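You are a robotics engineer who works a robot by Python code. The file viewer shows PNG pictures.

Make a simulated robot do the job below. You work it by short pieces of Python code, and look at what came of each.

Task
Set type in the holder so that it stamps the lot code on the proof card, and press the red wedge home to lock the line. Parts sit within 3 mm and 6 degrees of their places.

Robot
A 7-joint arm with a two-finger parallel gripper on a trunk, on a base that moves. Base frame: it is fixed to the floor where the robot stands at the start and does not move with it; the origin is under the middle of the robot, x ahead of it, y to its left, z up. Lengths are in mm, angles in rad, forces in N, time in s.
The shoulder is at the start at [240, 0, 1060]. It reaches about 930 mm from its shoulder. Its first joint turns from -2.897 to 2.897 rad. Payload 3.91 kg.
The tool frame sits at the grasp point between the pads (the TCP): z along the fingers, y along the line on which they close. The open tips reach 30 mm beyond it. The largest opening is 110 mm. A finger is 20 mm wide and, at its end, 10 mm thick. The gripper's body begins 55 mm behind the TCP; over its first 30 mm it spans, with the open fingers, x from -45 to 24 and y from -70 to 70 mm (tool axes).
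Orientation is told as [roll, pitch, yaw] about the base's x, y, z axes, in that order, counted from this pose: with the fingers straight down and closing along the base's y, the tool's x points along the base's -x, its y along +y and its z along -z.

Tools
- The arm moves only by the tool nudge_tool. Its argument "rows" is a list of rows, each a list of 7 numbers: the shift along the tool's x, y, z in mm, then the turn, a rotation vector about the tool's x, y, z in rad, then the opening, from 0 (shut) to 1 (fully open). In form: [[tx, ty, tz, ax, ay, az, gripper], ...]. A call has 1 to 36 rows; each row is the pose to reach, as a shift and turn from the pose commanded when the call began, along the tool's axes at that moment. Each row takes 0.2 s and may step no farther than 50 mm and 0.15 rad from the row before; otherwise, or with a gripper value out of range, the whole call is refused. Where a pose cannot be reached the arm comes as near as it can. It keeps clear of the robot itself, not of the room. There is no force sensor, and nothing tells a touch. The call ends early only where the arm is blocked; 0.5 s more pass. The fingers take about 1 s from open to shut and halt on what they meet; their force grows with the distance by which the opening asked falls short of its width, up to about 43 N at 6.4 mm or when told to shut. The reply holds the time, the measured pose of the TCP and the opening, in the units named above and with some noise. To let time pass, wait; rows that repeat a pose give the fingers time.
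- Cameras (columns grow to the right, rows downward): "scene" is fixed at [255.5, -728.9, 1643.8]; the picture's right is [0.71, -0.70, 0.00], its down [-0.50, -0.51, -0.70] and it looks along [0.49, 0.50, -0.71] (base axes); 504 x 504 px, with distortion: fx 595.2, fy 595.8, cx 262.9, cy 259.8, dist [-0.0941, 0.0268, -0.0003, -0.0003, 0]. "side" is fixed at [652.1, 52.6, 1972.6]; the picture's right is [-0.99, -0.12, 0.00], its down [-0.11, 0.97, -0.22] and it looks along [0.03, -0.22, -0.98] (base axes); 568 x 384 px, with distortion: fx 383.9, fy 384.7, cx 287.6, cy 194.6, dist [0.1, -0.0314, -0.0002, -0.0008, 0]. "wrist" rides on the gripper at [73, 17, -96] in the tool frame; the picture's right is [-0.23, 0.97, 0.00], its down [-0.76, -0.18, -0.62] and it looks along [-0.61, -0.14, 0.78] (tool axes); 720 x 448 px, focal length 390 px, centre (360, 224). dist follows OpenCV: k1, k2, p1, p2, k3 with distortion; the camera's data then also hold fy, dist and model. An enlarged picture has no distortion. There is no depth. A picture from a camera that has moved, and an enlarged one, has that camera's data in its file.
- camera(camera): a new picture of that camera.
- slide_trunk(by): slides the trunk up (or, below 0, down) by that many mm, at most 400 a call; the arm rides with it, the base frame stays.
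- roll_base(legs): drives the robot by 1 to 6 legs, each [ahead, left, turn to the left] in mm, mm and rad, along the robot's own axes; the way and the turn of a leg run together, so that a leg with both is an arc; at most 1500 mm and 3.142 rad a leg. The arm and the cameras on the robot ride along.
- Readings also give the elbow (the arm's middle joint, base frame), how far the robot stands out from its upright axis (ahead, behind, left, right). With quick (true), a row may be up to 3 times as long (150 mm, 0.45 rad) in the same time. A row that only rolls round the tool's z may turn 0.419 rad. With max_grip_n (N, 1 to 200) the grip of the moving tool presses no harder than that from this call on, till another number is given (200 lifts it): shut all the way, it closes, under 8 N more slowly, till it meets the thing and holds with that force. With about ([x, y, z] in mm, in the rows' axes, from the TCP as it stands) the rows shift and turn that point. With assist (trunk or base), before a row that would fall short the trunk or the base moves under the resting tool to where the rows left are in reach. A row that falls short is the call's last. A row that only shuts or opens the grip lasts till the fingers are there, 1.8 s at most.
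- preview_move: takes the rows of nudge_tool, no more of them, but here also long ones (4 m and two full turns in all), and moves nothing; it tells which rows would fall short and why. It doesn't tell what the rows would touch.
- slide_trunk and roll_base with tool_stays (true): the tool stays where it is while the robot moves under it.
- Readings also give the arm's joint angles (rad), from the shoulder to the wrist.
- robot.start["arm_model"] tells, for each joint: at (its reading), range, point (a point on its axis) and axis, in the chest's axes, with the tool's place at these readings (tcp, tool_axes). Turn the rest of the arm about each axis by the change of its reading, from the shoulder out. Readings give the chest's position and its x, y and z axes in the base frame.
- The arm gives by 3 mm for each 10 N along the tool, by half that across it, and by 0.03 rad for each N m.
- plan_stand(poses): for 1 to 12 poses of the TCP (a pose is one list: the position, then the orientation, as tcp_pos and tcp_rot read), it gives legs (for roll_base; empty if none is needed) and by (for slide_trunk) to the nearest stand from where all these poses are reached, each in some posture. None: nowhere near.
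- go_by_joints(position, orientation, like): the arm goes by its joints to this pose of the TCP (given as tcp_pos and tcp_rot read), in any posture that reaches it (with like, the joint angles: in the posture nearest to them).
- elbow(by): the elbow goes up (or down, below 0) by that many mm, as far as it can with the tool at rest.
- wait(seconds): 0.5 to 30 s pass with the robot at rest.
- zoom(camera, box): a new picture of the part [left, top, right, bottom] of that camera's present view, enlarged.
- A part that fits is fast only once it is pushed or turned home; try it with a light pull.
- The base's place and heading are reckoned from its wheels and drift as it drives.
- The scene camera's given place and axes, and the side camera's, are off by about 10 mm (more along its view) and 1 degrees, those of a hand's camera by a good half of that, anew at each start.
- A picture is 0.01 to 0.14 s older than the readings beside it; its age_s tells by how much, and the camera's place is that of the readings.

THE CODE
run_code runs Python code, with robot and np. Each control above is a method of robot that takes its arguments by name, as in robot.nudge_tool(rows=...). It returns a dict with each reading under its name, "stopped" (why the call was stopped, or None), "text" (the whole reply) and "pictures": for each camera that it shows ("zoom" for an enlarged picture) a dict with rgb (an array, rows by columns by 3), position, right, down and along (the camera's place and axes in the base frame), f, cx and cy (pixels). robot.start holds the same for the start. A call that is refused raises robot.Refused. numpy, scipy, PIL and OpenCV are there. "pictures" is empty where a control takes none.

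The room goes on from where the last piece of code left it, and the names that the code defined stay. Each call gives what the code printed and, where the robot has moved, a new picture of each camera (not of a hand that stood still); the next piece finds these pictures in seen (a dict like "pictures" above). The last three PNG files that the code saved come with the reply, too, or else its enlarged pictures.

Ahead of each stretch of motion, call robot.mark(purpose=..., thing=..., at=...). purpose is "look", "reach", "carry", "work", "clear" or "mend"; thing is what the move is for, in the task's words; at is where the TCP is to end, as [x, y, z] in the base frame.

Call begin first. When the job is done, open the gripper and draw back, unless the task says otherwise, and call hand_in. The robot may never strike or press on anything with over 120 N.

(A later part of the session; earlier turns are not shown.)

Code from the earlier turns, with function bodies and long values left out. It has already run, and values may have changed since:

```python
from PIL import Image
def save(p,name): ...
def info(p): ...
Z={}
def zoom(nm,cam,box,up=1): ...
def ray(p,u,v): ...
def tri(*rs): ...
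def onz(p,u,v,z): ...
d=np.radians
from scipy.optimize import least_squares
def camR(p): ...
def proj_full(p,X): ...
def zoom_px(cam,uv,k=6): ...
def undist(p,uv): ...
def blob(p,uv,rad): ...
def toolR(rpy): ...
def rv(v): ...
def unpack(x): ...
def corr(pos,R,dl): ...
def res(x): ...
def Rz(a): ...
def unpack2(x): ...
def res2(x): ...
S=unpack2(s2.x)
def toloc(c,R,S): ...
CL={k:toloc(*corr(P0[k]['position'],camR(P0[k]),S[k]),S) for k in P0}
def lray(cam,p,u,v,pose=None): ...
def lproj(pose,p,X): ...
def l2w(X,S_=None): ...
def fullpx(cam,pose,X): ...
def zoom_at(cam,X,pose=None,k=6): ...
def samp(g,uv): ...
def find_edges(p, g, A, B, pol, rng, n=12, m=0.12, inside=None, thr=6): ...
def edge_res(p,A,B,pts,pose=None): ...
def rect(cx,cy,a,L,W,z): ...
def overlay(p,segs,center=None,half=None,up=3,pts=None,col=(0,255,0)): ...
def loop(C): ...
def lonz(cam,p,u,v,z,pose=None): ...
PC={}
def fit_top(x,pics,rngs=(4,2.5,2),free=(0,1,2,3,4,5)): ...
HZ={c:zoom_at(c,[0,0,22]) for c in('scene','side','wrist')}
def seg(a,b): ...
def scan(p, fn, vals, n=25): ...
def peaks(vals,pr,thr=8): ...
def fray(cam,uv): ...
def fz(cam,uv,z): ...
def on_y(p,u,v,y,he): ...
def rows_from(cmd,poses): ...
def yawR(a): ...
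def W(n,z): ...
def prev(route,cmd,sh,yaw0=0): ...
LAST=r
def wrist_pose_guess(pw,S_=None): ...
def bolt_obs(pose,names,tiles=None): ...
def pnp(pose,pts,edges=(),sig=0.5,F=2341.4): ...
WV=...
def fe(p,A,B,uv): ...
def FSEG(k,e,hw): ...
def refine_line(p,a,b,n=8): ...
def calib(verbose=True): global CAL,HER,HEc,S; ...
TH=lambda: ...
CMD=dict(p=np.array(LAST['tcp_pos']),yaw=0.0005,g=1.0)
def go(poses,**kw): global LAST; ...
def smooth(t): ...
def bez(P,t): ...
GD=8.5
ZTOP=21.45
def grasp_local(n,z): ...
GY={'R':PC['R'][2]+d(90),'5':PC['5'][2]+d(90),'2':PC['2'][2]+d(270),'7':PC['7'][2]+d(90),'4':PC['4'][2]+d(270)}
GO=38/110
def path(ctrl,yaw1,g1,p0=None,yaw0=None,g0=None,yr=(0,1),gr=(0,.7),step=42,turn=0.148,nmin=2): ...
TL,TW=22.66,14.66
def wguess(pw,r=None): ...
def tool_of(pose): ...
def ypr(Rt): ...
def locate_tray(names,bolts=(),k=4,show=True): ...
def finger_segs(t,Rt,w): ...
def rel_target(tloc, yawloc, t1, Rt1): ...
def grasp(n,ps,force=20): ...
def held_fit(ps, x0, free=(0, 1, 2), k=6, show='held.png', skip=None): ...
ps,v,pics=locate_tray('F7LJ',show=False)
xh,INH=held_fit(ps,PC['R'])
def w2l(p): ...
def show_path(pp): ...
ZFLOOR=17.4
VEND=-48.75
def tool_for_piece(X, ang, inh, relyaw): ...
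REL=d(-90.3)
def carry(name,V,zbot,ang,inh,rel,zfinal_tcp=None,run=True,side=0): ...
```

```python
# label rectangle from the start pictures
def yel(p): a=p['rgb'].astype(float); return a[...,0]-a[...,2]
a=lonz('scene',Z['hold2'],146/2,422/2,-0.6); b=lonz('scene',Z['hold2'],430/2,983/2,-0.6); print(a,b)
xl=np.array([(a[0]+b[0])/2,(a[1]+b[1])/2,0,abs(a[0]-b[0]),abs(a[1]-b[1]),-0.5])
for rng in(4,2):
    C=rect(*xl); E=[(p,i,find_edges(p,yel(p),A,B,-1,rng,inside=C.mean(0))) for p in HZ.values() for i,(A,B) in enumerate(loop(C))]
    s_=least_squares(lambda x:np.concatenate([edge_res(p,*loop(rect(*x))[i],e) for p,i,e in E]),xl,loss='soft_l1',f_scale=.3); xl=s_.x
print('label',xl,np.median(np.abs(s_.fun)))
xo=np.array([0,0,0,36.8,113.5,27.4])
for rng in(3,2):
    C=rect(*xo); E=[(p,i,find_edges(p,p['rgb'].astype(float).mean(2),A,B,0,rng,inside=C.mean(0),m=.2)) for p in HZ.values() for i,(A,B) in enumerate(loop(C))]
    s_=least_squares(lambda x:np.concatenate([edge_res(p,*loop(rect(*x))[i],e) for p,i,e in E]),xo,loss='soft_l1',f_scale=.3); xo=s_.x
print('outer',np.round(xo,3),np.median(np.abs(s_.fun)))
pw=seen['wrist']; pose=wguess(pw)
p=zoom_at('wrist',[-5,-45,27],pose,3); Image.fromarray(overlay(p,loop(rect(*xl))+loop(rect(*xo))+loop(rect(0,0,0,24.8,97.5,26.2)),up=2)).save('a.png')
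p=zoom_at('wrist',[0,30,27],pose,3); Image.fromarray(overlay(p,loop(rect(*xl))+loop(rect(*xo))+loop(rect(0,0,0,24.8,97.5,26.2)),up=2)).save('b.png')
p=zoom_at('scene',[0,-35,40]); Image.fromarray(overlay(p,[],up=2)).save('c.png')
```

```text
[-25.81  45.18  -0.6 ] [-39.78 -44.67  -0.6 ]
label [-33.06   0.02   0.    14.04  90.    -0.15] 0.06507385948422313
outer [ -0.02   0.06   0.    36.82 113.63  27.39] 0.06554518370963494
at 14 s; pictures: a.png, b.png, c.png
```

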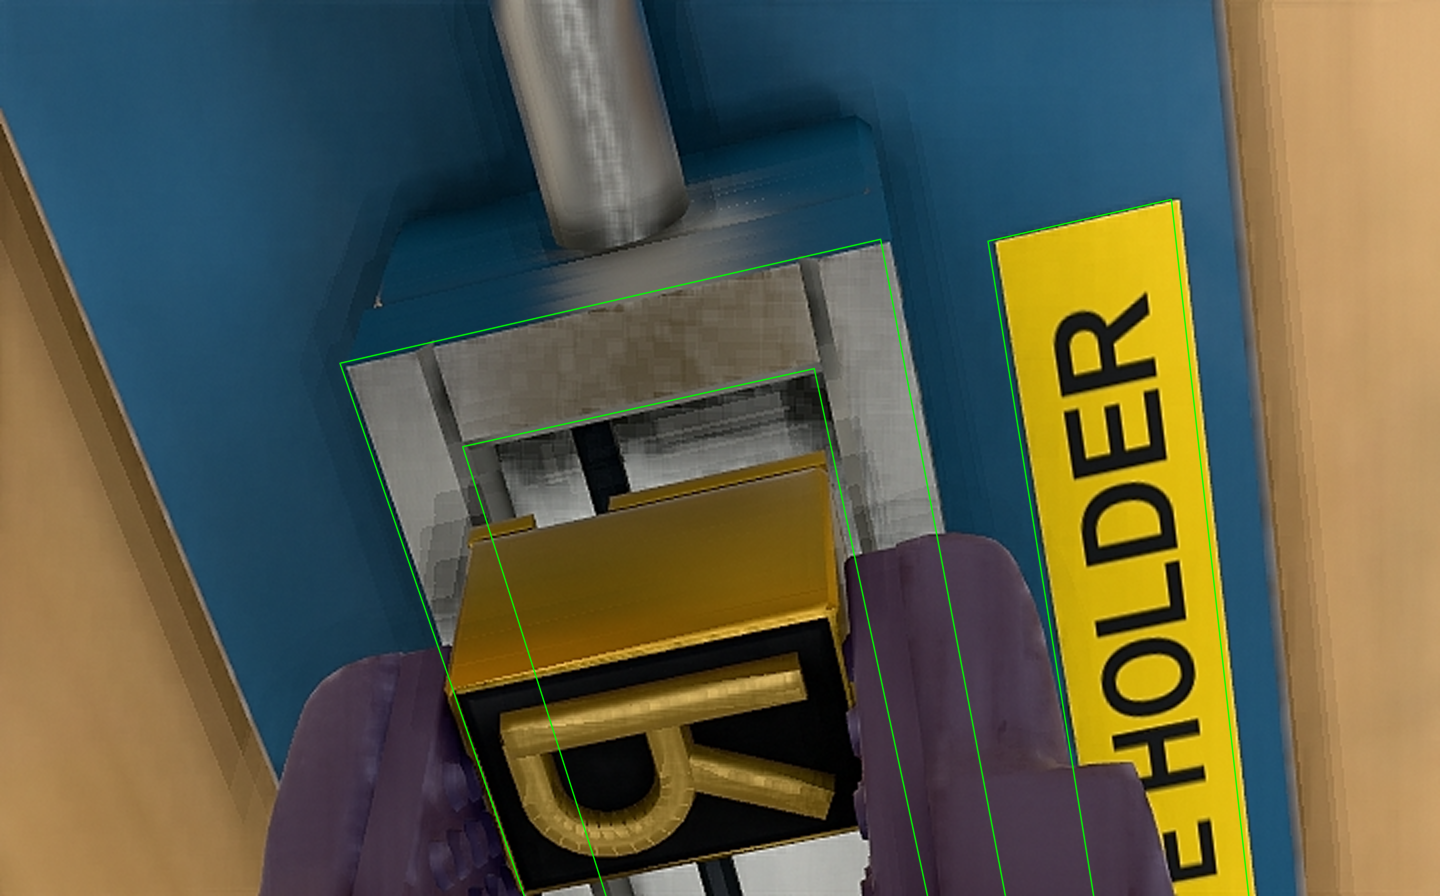

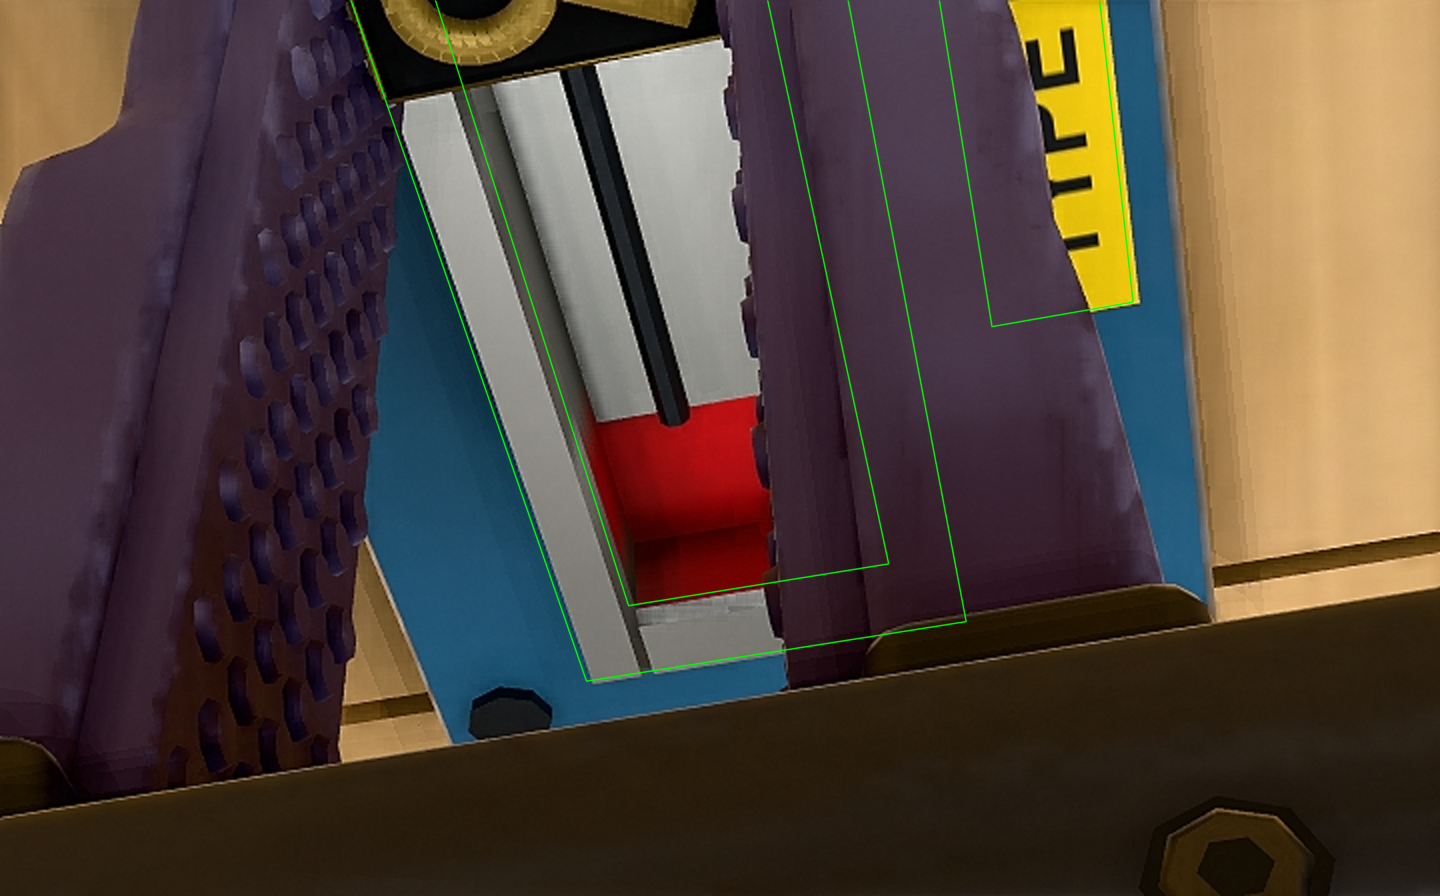

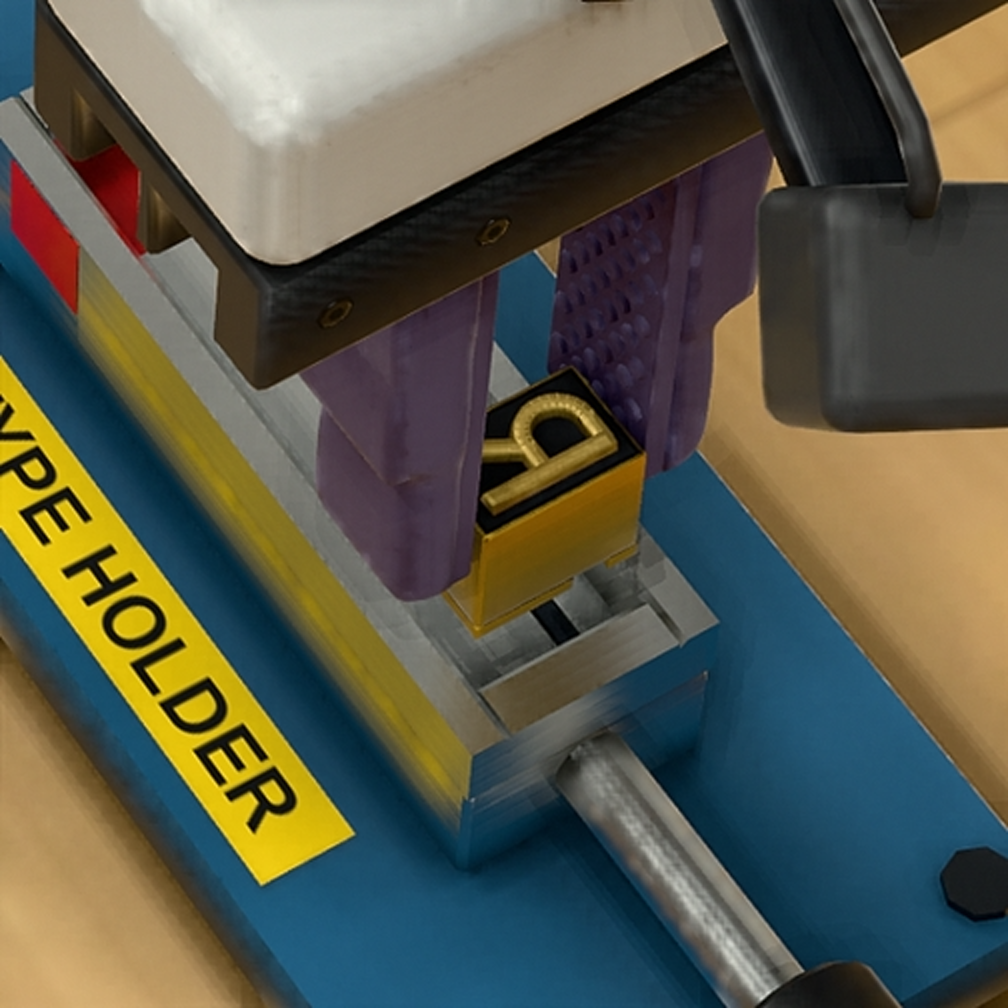

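```python
VEND=-48.8; PLACED={}
def hitbox(o,X,c,R,lo,hi):
    a=(o-c)@R; b=(X-c)@R; dd=b-a
    with np.errstate(divide='ignore',invalid='ignore'):
        t0=(np.array(lo)-a)/dd; t1=(np.array(hi)-a)/dd
    tn=np.minimum(t0,t1).max(); tf=np.maximum(t0,t1).min(); return tn<tf and tf>0 and tn<0.995
def occluders(t,Rt,w,held):
    B=[]
    for sg in(-1,1):
        y=sorted([sg*(w/2-1.5),sg*(w/2+12)]); B.append((t,Rt,[-12,y[0],0],[12,y[1],31.5]))
        y=sorted([sg*(w/2-1.5),sg*(w/2+19)]); B.append((t,Rt,[-13,y[0],-60],[14,y[1],14]))
    B.append((t,Rt,[-45,-75,-90],[27,75,-50]))
    if held: B.append((t,Rt,[-12.5,-13.5,19],[12.5,13.5,45]))
    for n,V in PLACED.items(): B.append((np.array([0,V,0.]),np.eye(3),[-13,-9,20],[13,9,41]))
    B.append((np.zeros(3),np.eye(3),[-18,-56.4,0],[18,56.4,26.8]))
    return B
def locate_holder(held=True,show='a.png',k=3):
    pw=robot.camera(camera='wrist')['pictures']['wrist']; pose=wguess(pw); t,Rt=tool_of(pose); B=occluders(t,Rt,LAST['gripper_width'],held)
    pics=[zoom_at('wrist',[-10,V,20],pose,k) for V in(-45,0,45)]; ps=pose
    M=[]
    for C,kind in[(rect(*xl),'y'),(rect(*xo),'o')]:
        for A,Bb in loop(C):
            L=np.linalg.norm(Bb-A); n=max(int(L/4),3)
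            for i in range(n):
                a=A+(Bb-A)*(i+.15)/n; b=A+(Bb-A)*(i+.85)/n
                if not any(hitbox(pose[0],X,*bx) for bx in B for X in(a,b)): M.append((a,b,kind,C.mean(0)))
    for rng in(1.6,0.7,0.35):
        E=[]
        for p in pics:
            p['pose']=ps; G={'y':yel(p),'o':p['rgb'][...,0].astype(float)}
            for a,b,kind,cc in M:
                uv=lproj(ps,p,(a+b)/2)
                if not(25<uv[0]<695 and 25<uv[1]<423): continue
                sc=p['f']/((a-ps[0])@ps[1][:,2]); e=find_edges(p,G[kind],a,b,-1,rng*sc,n=2,m=.1,inside=cc,thr=6)
                if len(e): E.append((p,a,b,e,1/(0.2*sc)))
        ps,s_=pnp(ps,[],E)
    for p in pics: p['pose']=ps
    if show: Image.fromarray(np.vstack([overlay(p,loop(rect(*xl))+loop(rect(*xo)),up=1,pts=np.vstack([e for q,a,b,e,w in E if q is p]+[np.zeros((0,2))])) for p in pics])).save(show)
    t1,Rt1=tool_of(ps); print('tool by readings',t,ypr(Rt),'by picture',t1,ypr(Rt1),'res',np.median(np.abs(s_.fun)).round(2),len(E))
    E=[(p,a,b,e,w) for p,a,b,e,w in E if np.abs(edge_res(p,a,b,e,ps)*w).max()<1.2]
    return ps,dict(pos=pw['position'].copy(),R=camR(pw),pts=[],edges=[(p,a,b,e,w*.7) for p,a,b,e,w in E],tcp=np.array(LAST['tcp_pos']),rot=np.array(LAST['tcp_rot']))
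def held_now(ps,inh,rel,**kw):
    t,Rt=tool_of(ps); X=t+Rt@inh; return held_fit(ps,[X[0],X[1],d(ypr(Rt)[2])+rel,TL,TW,X[2]],**kw)
ps,v=locate_holder(); WV.append(v); calib(); ps,v=locate_holder()
xh,inh2=held_now(ps,INH,REL)
ps_=CL['scene']; p=zoom_at('scene',[0,-35,40]); C=rect(xh[0],xh[1],xh[2],24,16,xh[5]-22); Image.fromarray(overlay(p,loop(rect(*xh))+loop(C),[0,-35,42],100,4)).save('c.png')
```

```text
tool by readings [ -0.62 -35.77  78.36] [-0.03  0.08 90.49] by picture [  0.18 -35.95  77.47] [ 0.17 -0.16 90.47] res 0.05 60
cost 16.3 o [ 669.25 -399.8   871.5 ] [0.36 0.32 0.7 ] ang [  0.01   0.04 -14.47] HE [  75.01   20.4  -100.86] [0.25 0.23 0.69] [-0.28  0.01  0.38] pad [0.54 9.68]
view noise [[-0.2  0.2 -0.  -0.6  0.  -0. ]
 [ 0.4  0.5 -0.1  0.4 -0.1  0.9]
 [-0.5 -0.5  0.4 -0.9 -0.  -0.7]
 [ 0.3 -0.2 -0.2  0.5  0.1 -0.5]]
tool by readings [ -0.37 -35.82  78.  ] [-0.03  0.04 90.51] by picture [  0.2  -35.91  77.39] [ 0.19 -0.12 90.48] res 0.04 59
piece [  0.2  -39.02  55.7 ] 0.15 in hand [ 3.15 -0.05 21.68] rel yaw -90.33 res 0.05 42
at 14 s; pictures: a.png, held.png, c.png
```

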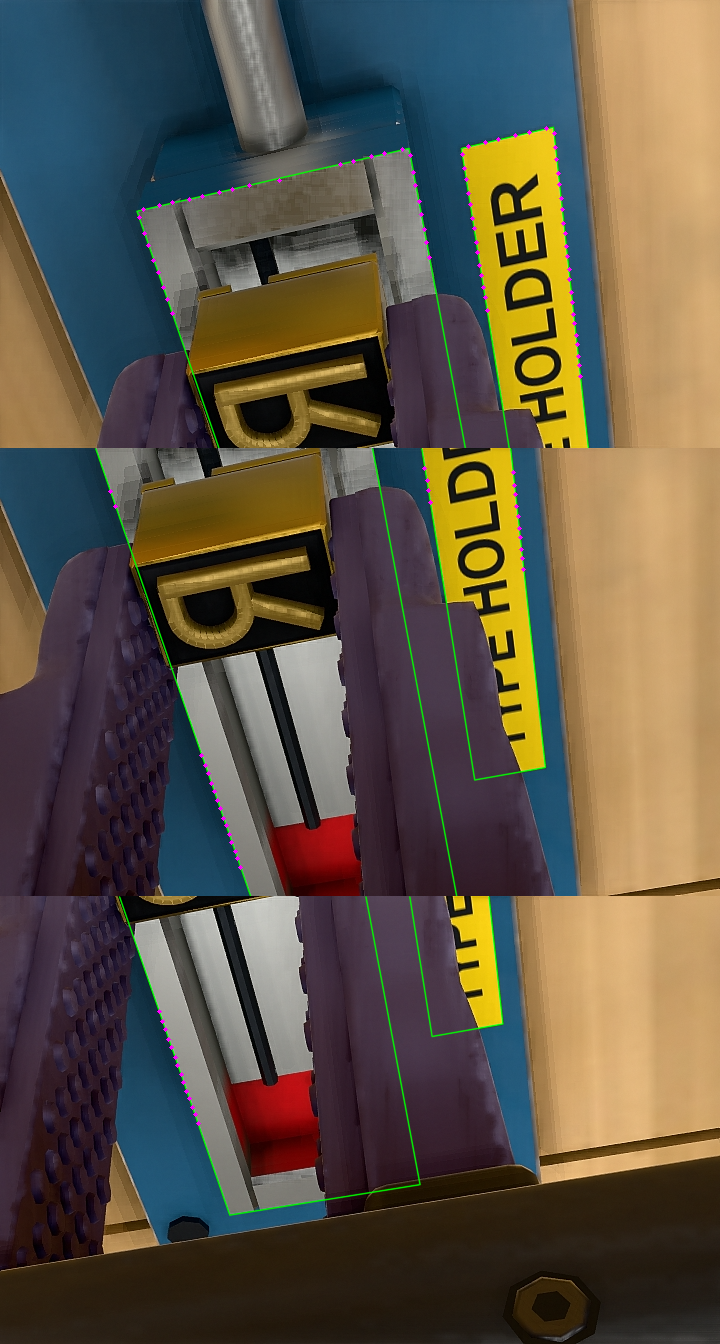

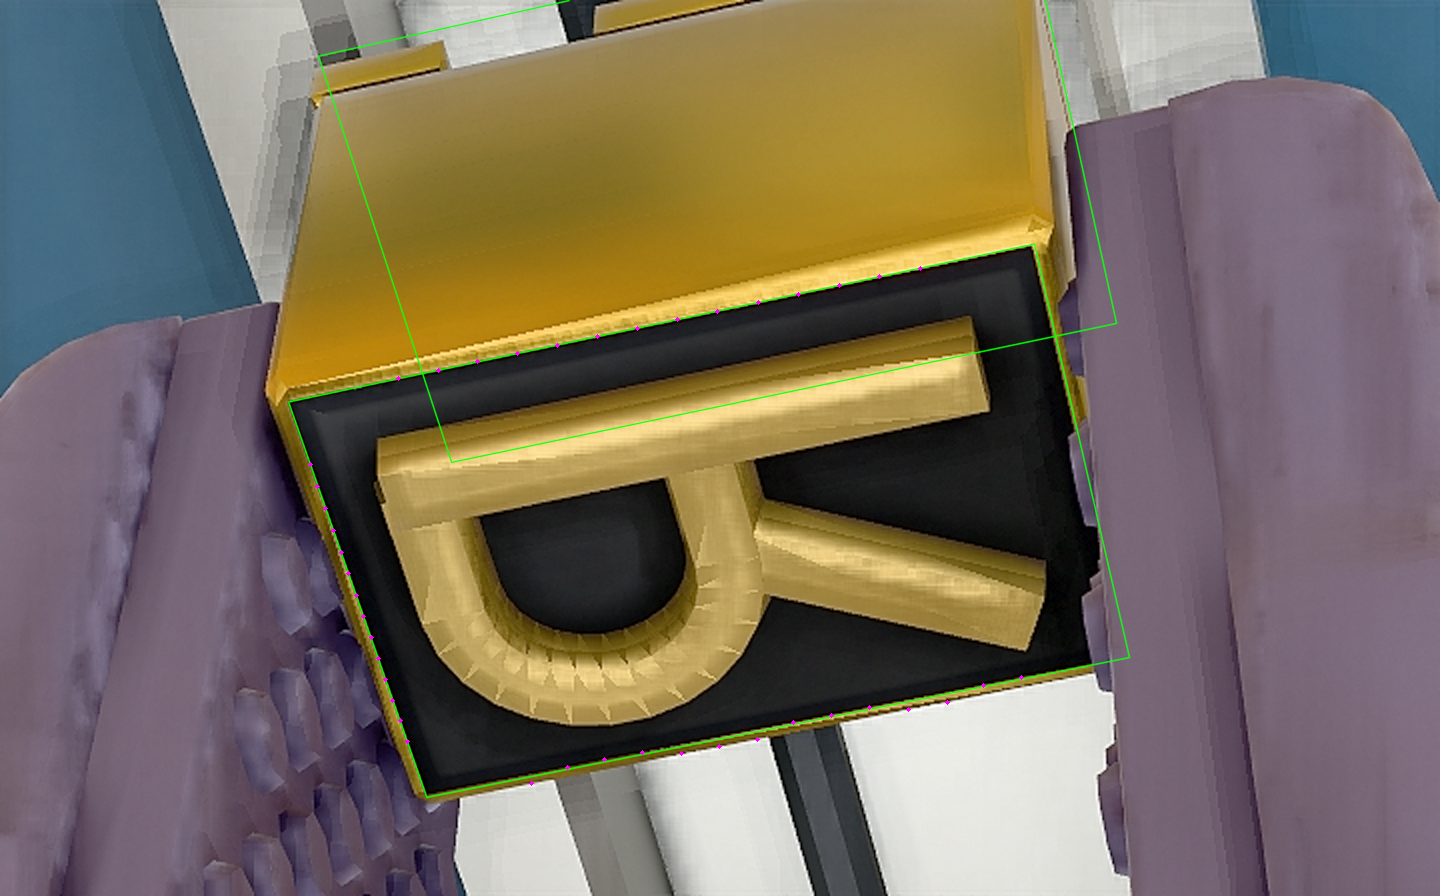

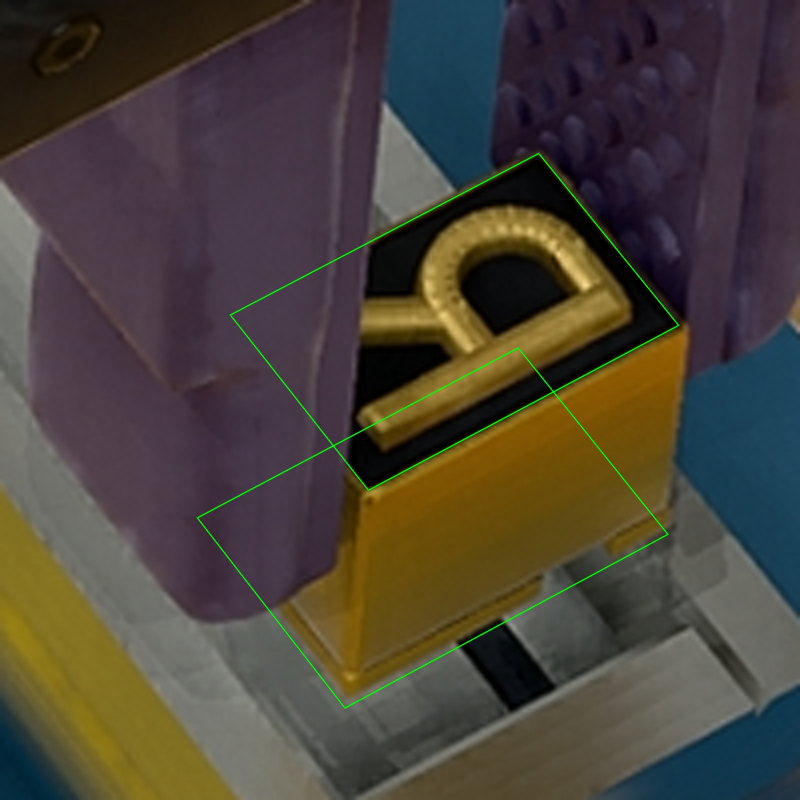

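```python
ZSEAT=39.15
def insert(xh,Vt,gap=1.2,press=0.4,push=0.3,du=0.0):
    da=-((xh[2]+np.pi/2)%np.pi-np.pi/2); a=CMD['yaw']+da; dz=ZSEAT-xh[5]; p0=CMD['p']
    def P(V,z): return p0+S['R']@np.array([du-xh[0],V-xh[1],z])
    pts=[P(Vt+gap,dz*0.15),P(Vt+gap,dz*0.35),P(Vt+gap,dz*0.55),P(Vt+gap,dz*0.75),P(Vt+gap*.7,dz+1.5),P(Vt+.2,dz+.3),P(Vt-push,dz-press)]
    go([(p,a,0.0) for p in pts])
insert(xh,VEND+8)
ps,v=locate_holder(show=None); xh,inh2=held_now(ps,INH,REL)
```

```text
t 15.2 stopped None err [0.86 0.41 0.83] rot [0.002, -0.002, 1.326] cmd yaw 1.3213 w 23.3 q [0.117, 1.803, 1.606, 1.578, 1.337, 1.538, 0.127] [-575.0, 107.0]
tool by readings [  0.73 -37.6   61.2 ] [ 0.06 -0.15 90.43] by picture [  0.2  -37.59  61.1 ] [ 0.13 -0.25 90.52] res 0.06 41
piece [  0.23 -40.65  39.41] 0.25 in hand [ 3.16 -0.05 21.68] rel yaw -90.28 res 0.25 42
at 15 s; pictures: scene, wrist, side, held.png
```

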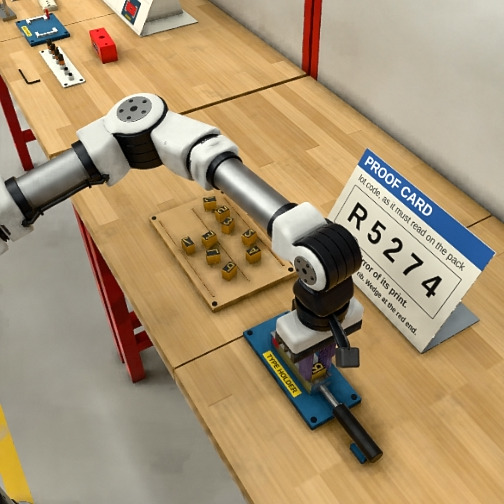

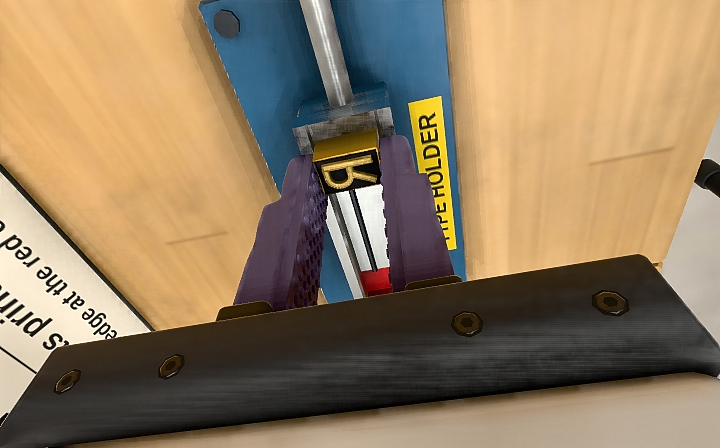

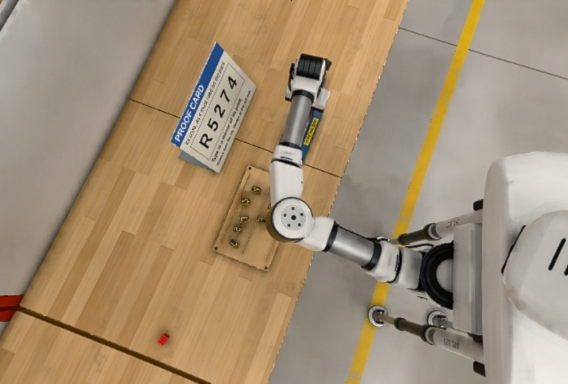

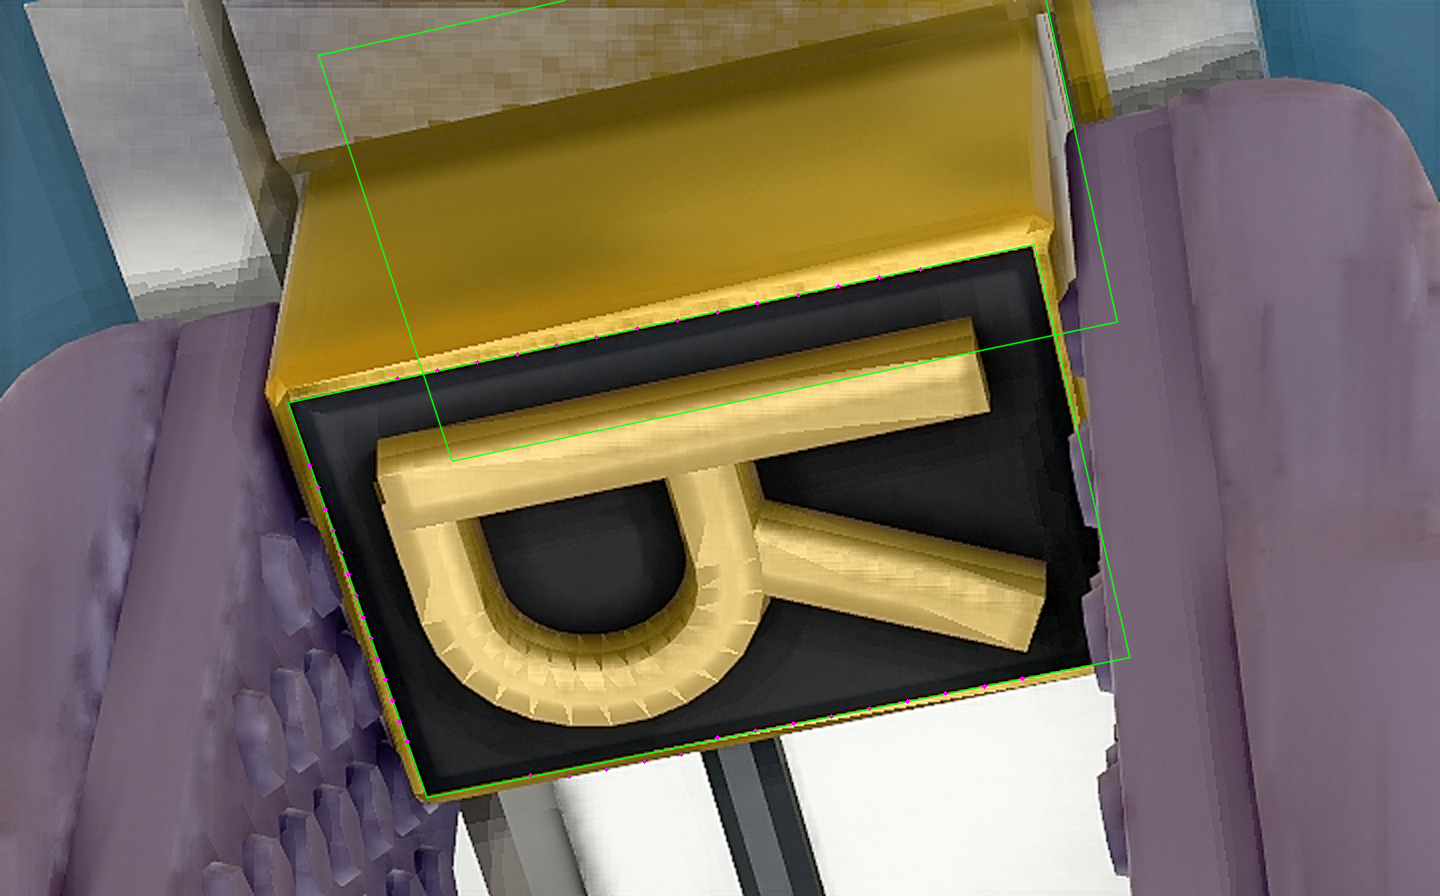

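```python
def clearance(n,w=38):
    t=grasp_local(n,0); Rt=yawR(GY[n]); best=[]
    F=[t+Rt@np.array([x,sg*y,0]) for sg in(-1,1) for x in np.linspace(-10,10,11) for y in np.linspace(w/2,w/2+10,6)]
    for m in PC:
        if m==n or m in PLACED: continue
        q=np.abs((np.array(F)-[*PC[m][:2],0])@Rz(PC[m][2]))[:,:2]-[12,8]; best.append((round(float(np.linalg.norm(np.maximum(q,0),axis=1).min()),1),m))
    return sorted(best)[:2]
PLACED['R']=xh[1]
print({n:clearance(n) for n in '5274'})
def release(name,g=GO):
    robot.mark(purpose='clear',thing=name,at=CMD['p'].round(0).tolist()); go([(CMD['p'],CMD['yaw'],g)])
def reach(n,run=True):
    tgt=l2w(grasp_local(n,ZTOP+30+14)); p0=CMD['p']; up=np.array([0,0,1.])
    pp=path([p0+40*up,p0+70*up,tgt+60*up,tgt+25*up,tgt],GY[n]+TH(),GO,yr=(0.1,.95),step=44); show_path(pp)
    if run:
        robot.mark(purpose='reach',thing='type '+n,at=l2w(grasp_local(n,ZTOP+30-GD)).round(0).tolist()); go(pp)
release('type R'); reach('5')
def check_placed(names,cams=('scene','side'),show='placed.png'):
    ims=[];pics=[zoom_at(c,[0,0,35]) for c in cams]; out={}
    for n in names:
        x,e,E=fit_top(np.array([0,PLACED[n],0,TL,TW,39.3]),pics,rngs=(2.5,2,1.5),free=(0,1,2,5)); out[n]=x; print(n,x[[0,1,5]],np.degrees(x[2]).round(2),round(e,2))
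    segs=sum([loop(rect(*x)) for x in out.values()],[])
    Image.fromarray(np.hstack([overlay(p,segs,[0,0,35],hf,up) for p,hf,up in zip(pics,(210,140),(2,3))])).save(show); return out
check_placed('R');
```

```text
{'5': [(18.7, '3'), (19.6, 'J')], '2': [(13.8, '4'), (35.1, '3')], '7': [(12.2, 'L'), (23.1, 'F')], '4': [(13.6, 'P'), (25.3, '2')]}
t 16.0 stopped None err [-0.84 -0.99 -0.47] rot [0.003, -0.003, 1.318] cmd yaw 1.3213 w 38.4 q [0.12, 1.803, 1.606, 1.578, 1.339, 1.538, 0.134] [-575.0, 107.0]
   [ -0. -38.  64.] 90 0.35;   [  0. -38.  69.] 90 0.35;   [  0. -37.  75.] 90 0.35;   [  1. -33.  81.] 91 0.35;   [  2. -27.  88.] 91 0.35;   [  3. -15.  95.] 92 0.35;   [  6.   3. 101.] 92 0.35;   [ 10.  28. 106.] 92 0.35;   [ 14.  60. 110.] 93 0.35;   [ 20.  98. 113.] 93 0.35;   [ 25. 139. 114.] 94 0.35;   [ 32. 182. 113.] 94 0.35;   [ 38. 223. 111.] 95 0.35;   [ 43. 261. 107.] 95 0.35;   [ 48. 293. 103.] 95 0.35;   [ 51. 318.  97.] 96 0.35;   [ 54. 336.  92.] 96 0.35;   [ 56. 347.  86.] 97 0.35;   [ 57. 354.  80.] 97 0.35;   [ 57. 357.  75.] 97 0.35;   [ 57. 359.  71.] 98 0.35;   [ 57. 359.  68.] 98 0.35;   [ 57. 359.  65.] 98 0.35;
t 20.9 stopped None err [ 0.41 -1.25  1.6 ] rot [0.001, 0.001, 1.461] cmd yaw 1.4597 w 38.4 q [-0.778, 1.745, 1.497, 1.805, 1.384, 1.6, 0.648] [-575.0, 107.0]
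R [  0.15 -40.93  39.77] 0.02 0.24
at 21 s; pictures: scene, wrist, side, placed.png
```

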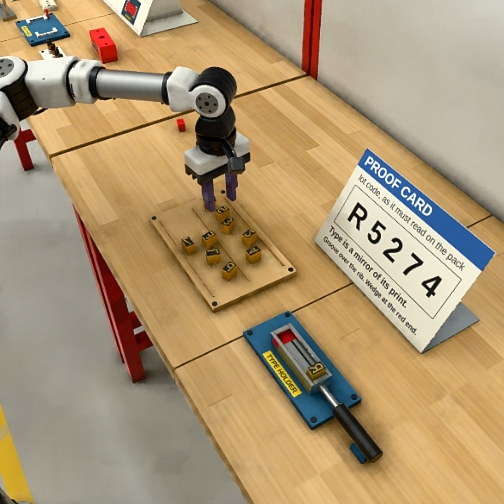

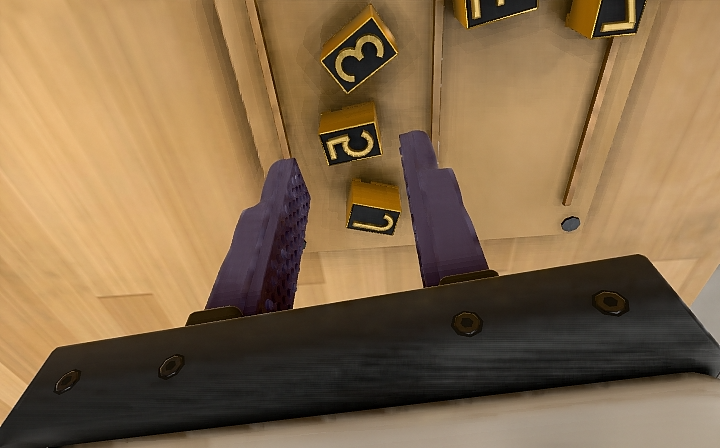

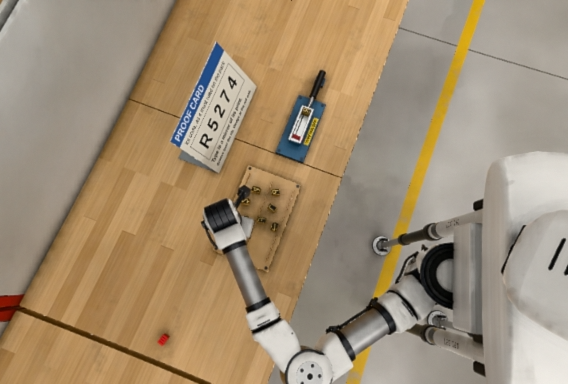

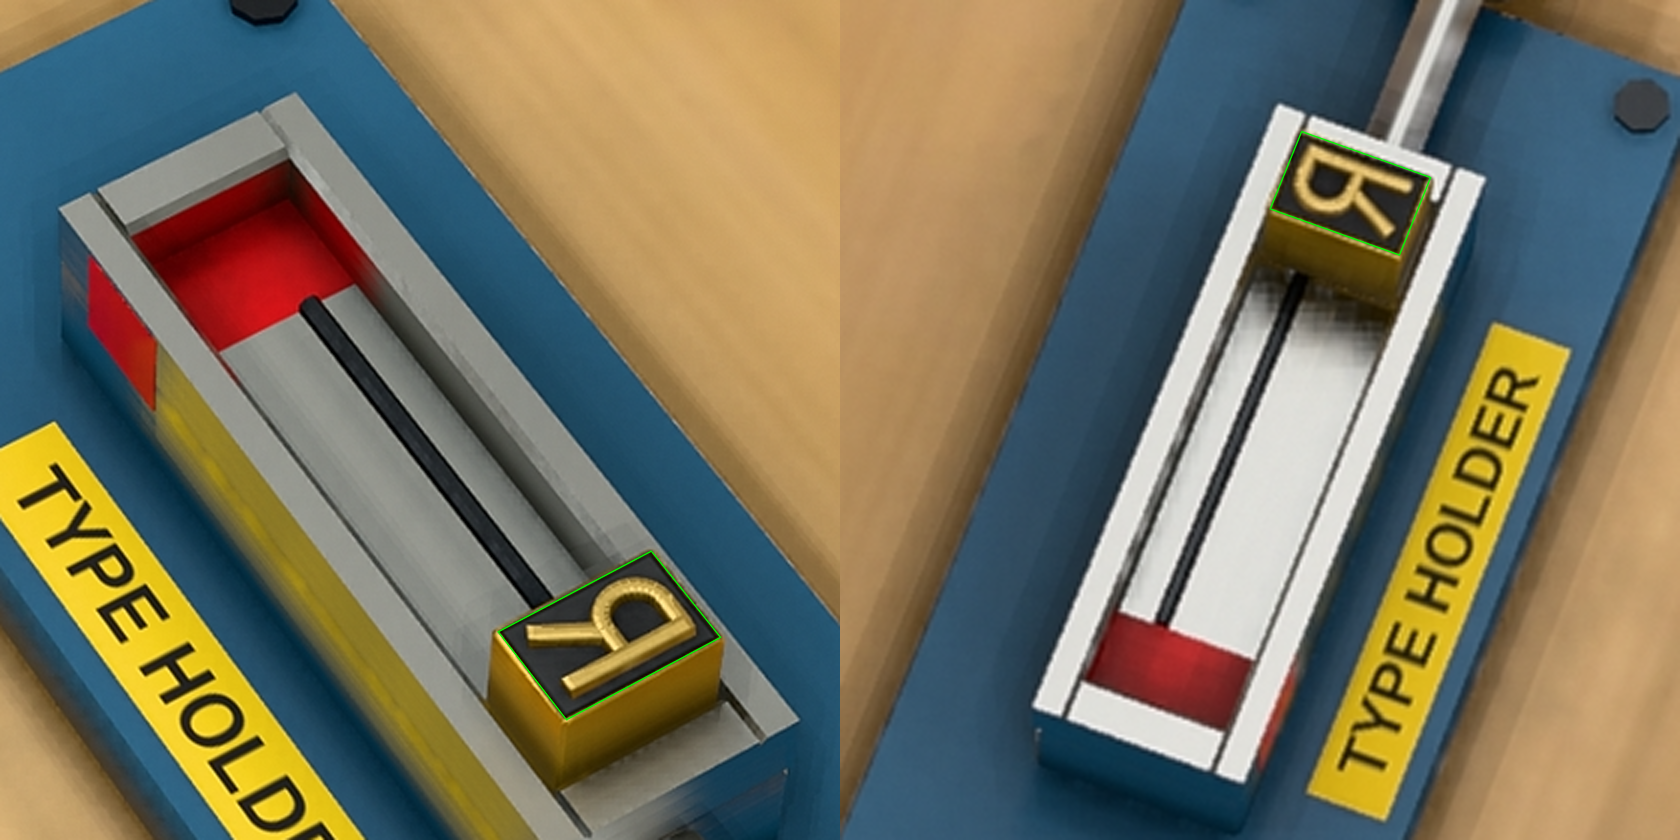

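```python
ZSEAT=39.45
ps,v,pics=locate_tray('53J',bolts=['tb2']); WV.append(v); calib(); ps,v,pics=locate_tray('53J',bolts=['tb2'])
t1,Rt1=tool_of(ps); e=grasp_local('5',t1[2])-t1; print('lateral',e)
assert np.linalg.norm(e)<3
grasp('5',ps)
ps,v,pics=locate_tray('3J',bolts=['tb2'],show=False); xh,INH=held_fit(ps,PC['5']); REL=xh[2]-d(ypr(tool_of(ps)[1])[2])
```

```text
tool by readings [ 57.94 357.74  67.05] [ 0.03  0.06 98.11] by picture [ 57.29 358.15  66.29] [ 0.1   0.05 98.07] res 0.14
cost 22.2 o [ 669.28 -399.94  871.76] [0.35 0.29 0.64] ang [  0.02   0.01 -14.5 ] HE [  75.09   20.47 -101.01] [0.23 0.22 0.63] [-0.29 -0.01  0.4 ] pad [0.61 9.68]
view noise [[-0.1  0.1  0.  -0.5 -0.3 -0.1]
 [ 0.6  0.4  0.1  0.3 -0.2  1. ]
 [-0.4 -0.6  0.5 -1.  -0.2 -0.7]
 [ 0.3 -0.2 -0.2  0.5  0.1 -0.6]
 [-0.4  0.4 -0.5  0.1  0.4 -0.6]]
tool by readings [ 57.73 357.91  66.68] [ 0.06  0.07 98.14] by picture [ 57.32 358.25  66.12] [ 0.11  0.06 98.1 ] res 0.15
lateral [-0.08  0.61  0.  ]
t 23.4 stopped None err [0.24 0.33 0.57] rot [0.001, 0.001, 1.461] cmd yaw 1.4598 w 23.4 q [-0.782, 1.717, 1.534, 1.817, 1.419, 1.571, 0.642] [-575.0, 107.0]
tool by readings [ 57.09 360.01  42.47] [ 0.03  0.05 98.16] by picture [ 56.76 359.04  42.61] [ 0.2   0.04 98.07] res 0.15
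piece [ 57.23 355.52  21.45] 8.1 in hand [ 3.54 -0.05 21.16] rel yaw -89.96 res 0.02 42
at 23 s; pictures: scene, wrist, side, tiles.png, held.png
```

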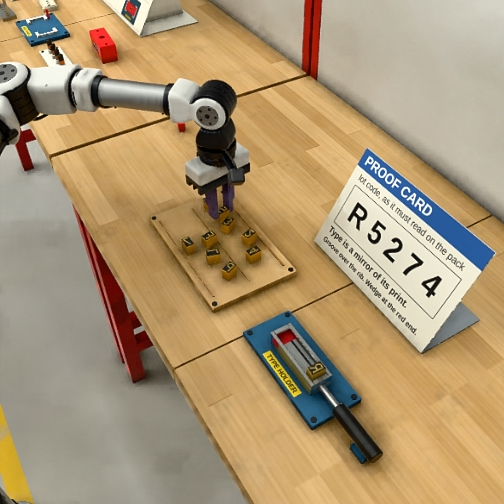

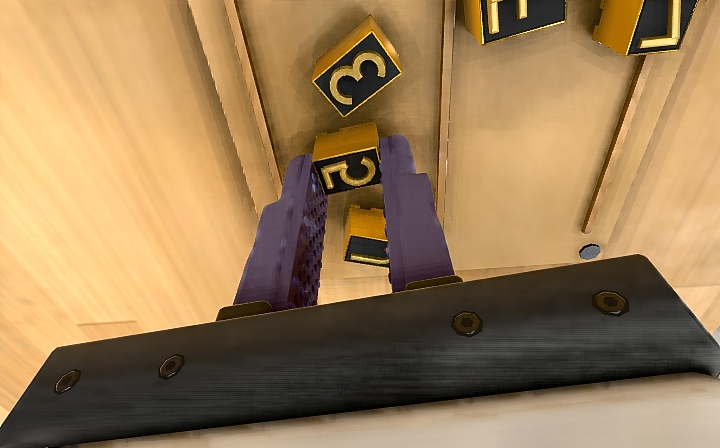

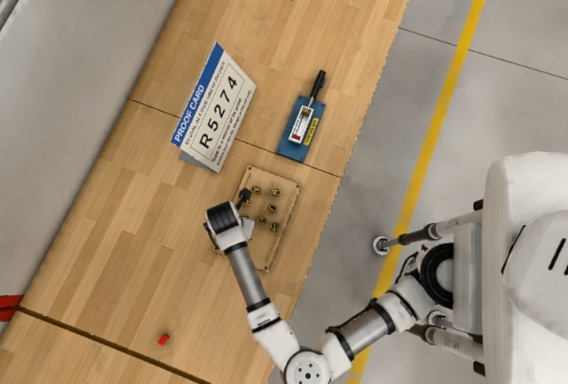

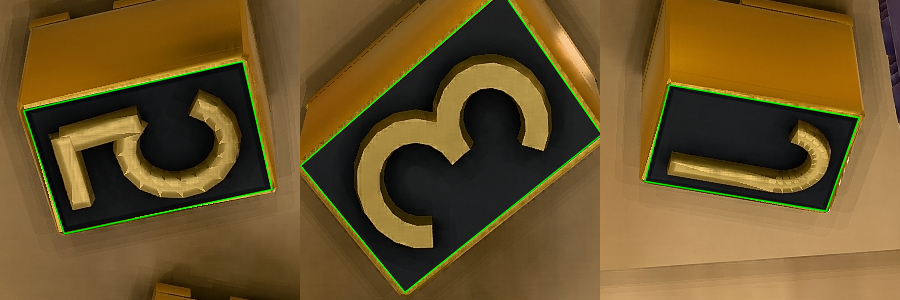

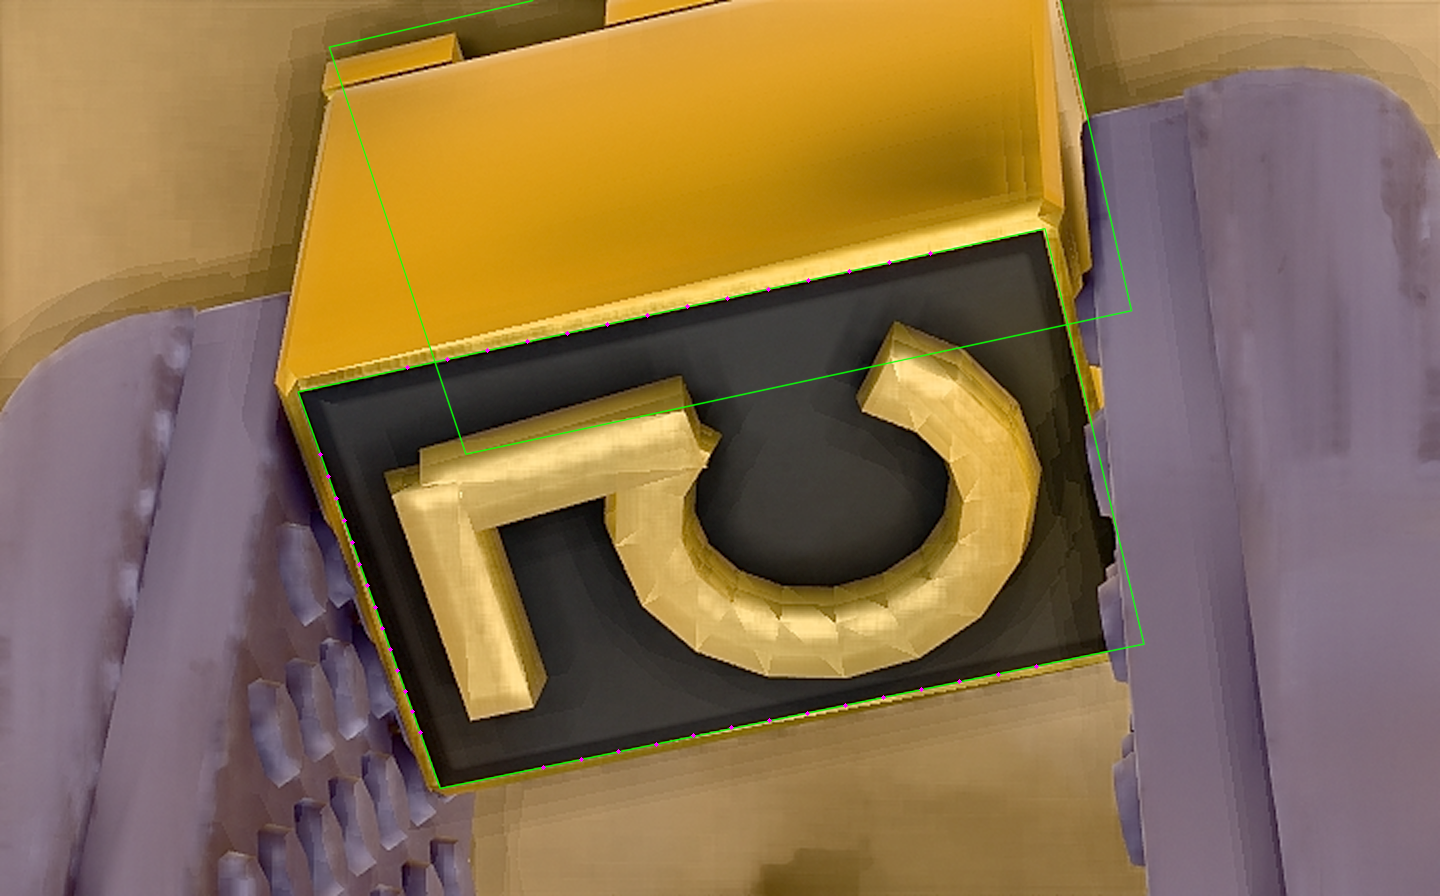

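```python
def carry(name,V,zbot,ang,inh,rel,run=True,side=0):
    tl,ty=tool_for_piece([0,V,zbot+22],ang,inh,rel); tgt=l2w(tl); p0=CMD['p']; up=np.array([0,0,1.]); vv=S['R'][:,1]
    pp=path([p0+60*up,p0+90*up,tgt+55*up+side*vv,tgt+22*up+side*vv*.5,tgt],ty+TH(),0.0,yr=(0.1,.92),step=48)
    show_path(pp); assert len(pp)<=36
    if run:
        robot.mark(purpose='carry',thing=name,at=(tgt-[0,0,zbot-ZFLOOR]).round(0).tolist()); go(pp)
carry('type 5',VEND+24+2.5,34,0,INH,REL,side=6)
ps,v=locate_holder(show=None); xh,inh2=held_now(ps,INH,REL)
p=zoom_at('scene',[0,-25,40]); C=rect(xh[0],xh[1],xh[2],24,16,xh[5]-22); Image.fromarray(overlay(p,loop(rect(*xh))+loop(C),[0,-25,42],130,3)).save('c.png')
```

```text
[ 57. 360.  48.] 98 0.0;   [ 57. 359.  57.] 98 0.0;   [ 57. 357.  67.] 98 0.0;   [ 56. 352.  78.] 97 0.0;   [ 54. 341.  88.] 97 0.0;   [ 51. 323.  97.] 96 0.0;   [ 47. 296. 106.] 96 0.0;   [ 42. 261. 112.] 95 0.0;   [ 35. 219. 116.] 95 0.0;   [ 28. 173. 118.] 94 0.0;   [ 21. 127. 117.] 94 0.0;   [ 15.  84. 115.] 93 0.0;   [ 10.  49. 110.] 93 0.0;   [  6.  21. 105.] 92 0.0;   [ 3.  2. 99.] 92 0.0;   [ 1. -9. 93.] 91 0.0;   [  0. -15.  88.] 91 0.0;   [  0. -17.  83.] 90 0.0;   [ -0. -18.  80.] 90 0.0;   [ -0. -19.  77.] 90 0.0;
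t 27.7 stopped None err [-0.46 -0.39  0.69] rot [-0.005, 0.001, 1.318] cmd yaw 1.3171 w 23.4 q [0.061, 1.833, 1.58, 1.623, 1.314, 1.546, 0.141] [-575.0, 107.0]
tool by readings [ -0.39 -19.25  77.85] [-0.31  0.12 90.06] by picture [ -0.26 -18.69  77.47] [-0.16  0.03 90.12] res 0.06 82
piece [ -0.12 -22.23  56.31] 0.36 in hand [ 3.53 -0.07 21.16] rel yaw -89.76 res 0.21 42
at 28 s; pictures: scene, wrist, side, held.png, c.png
```

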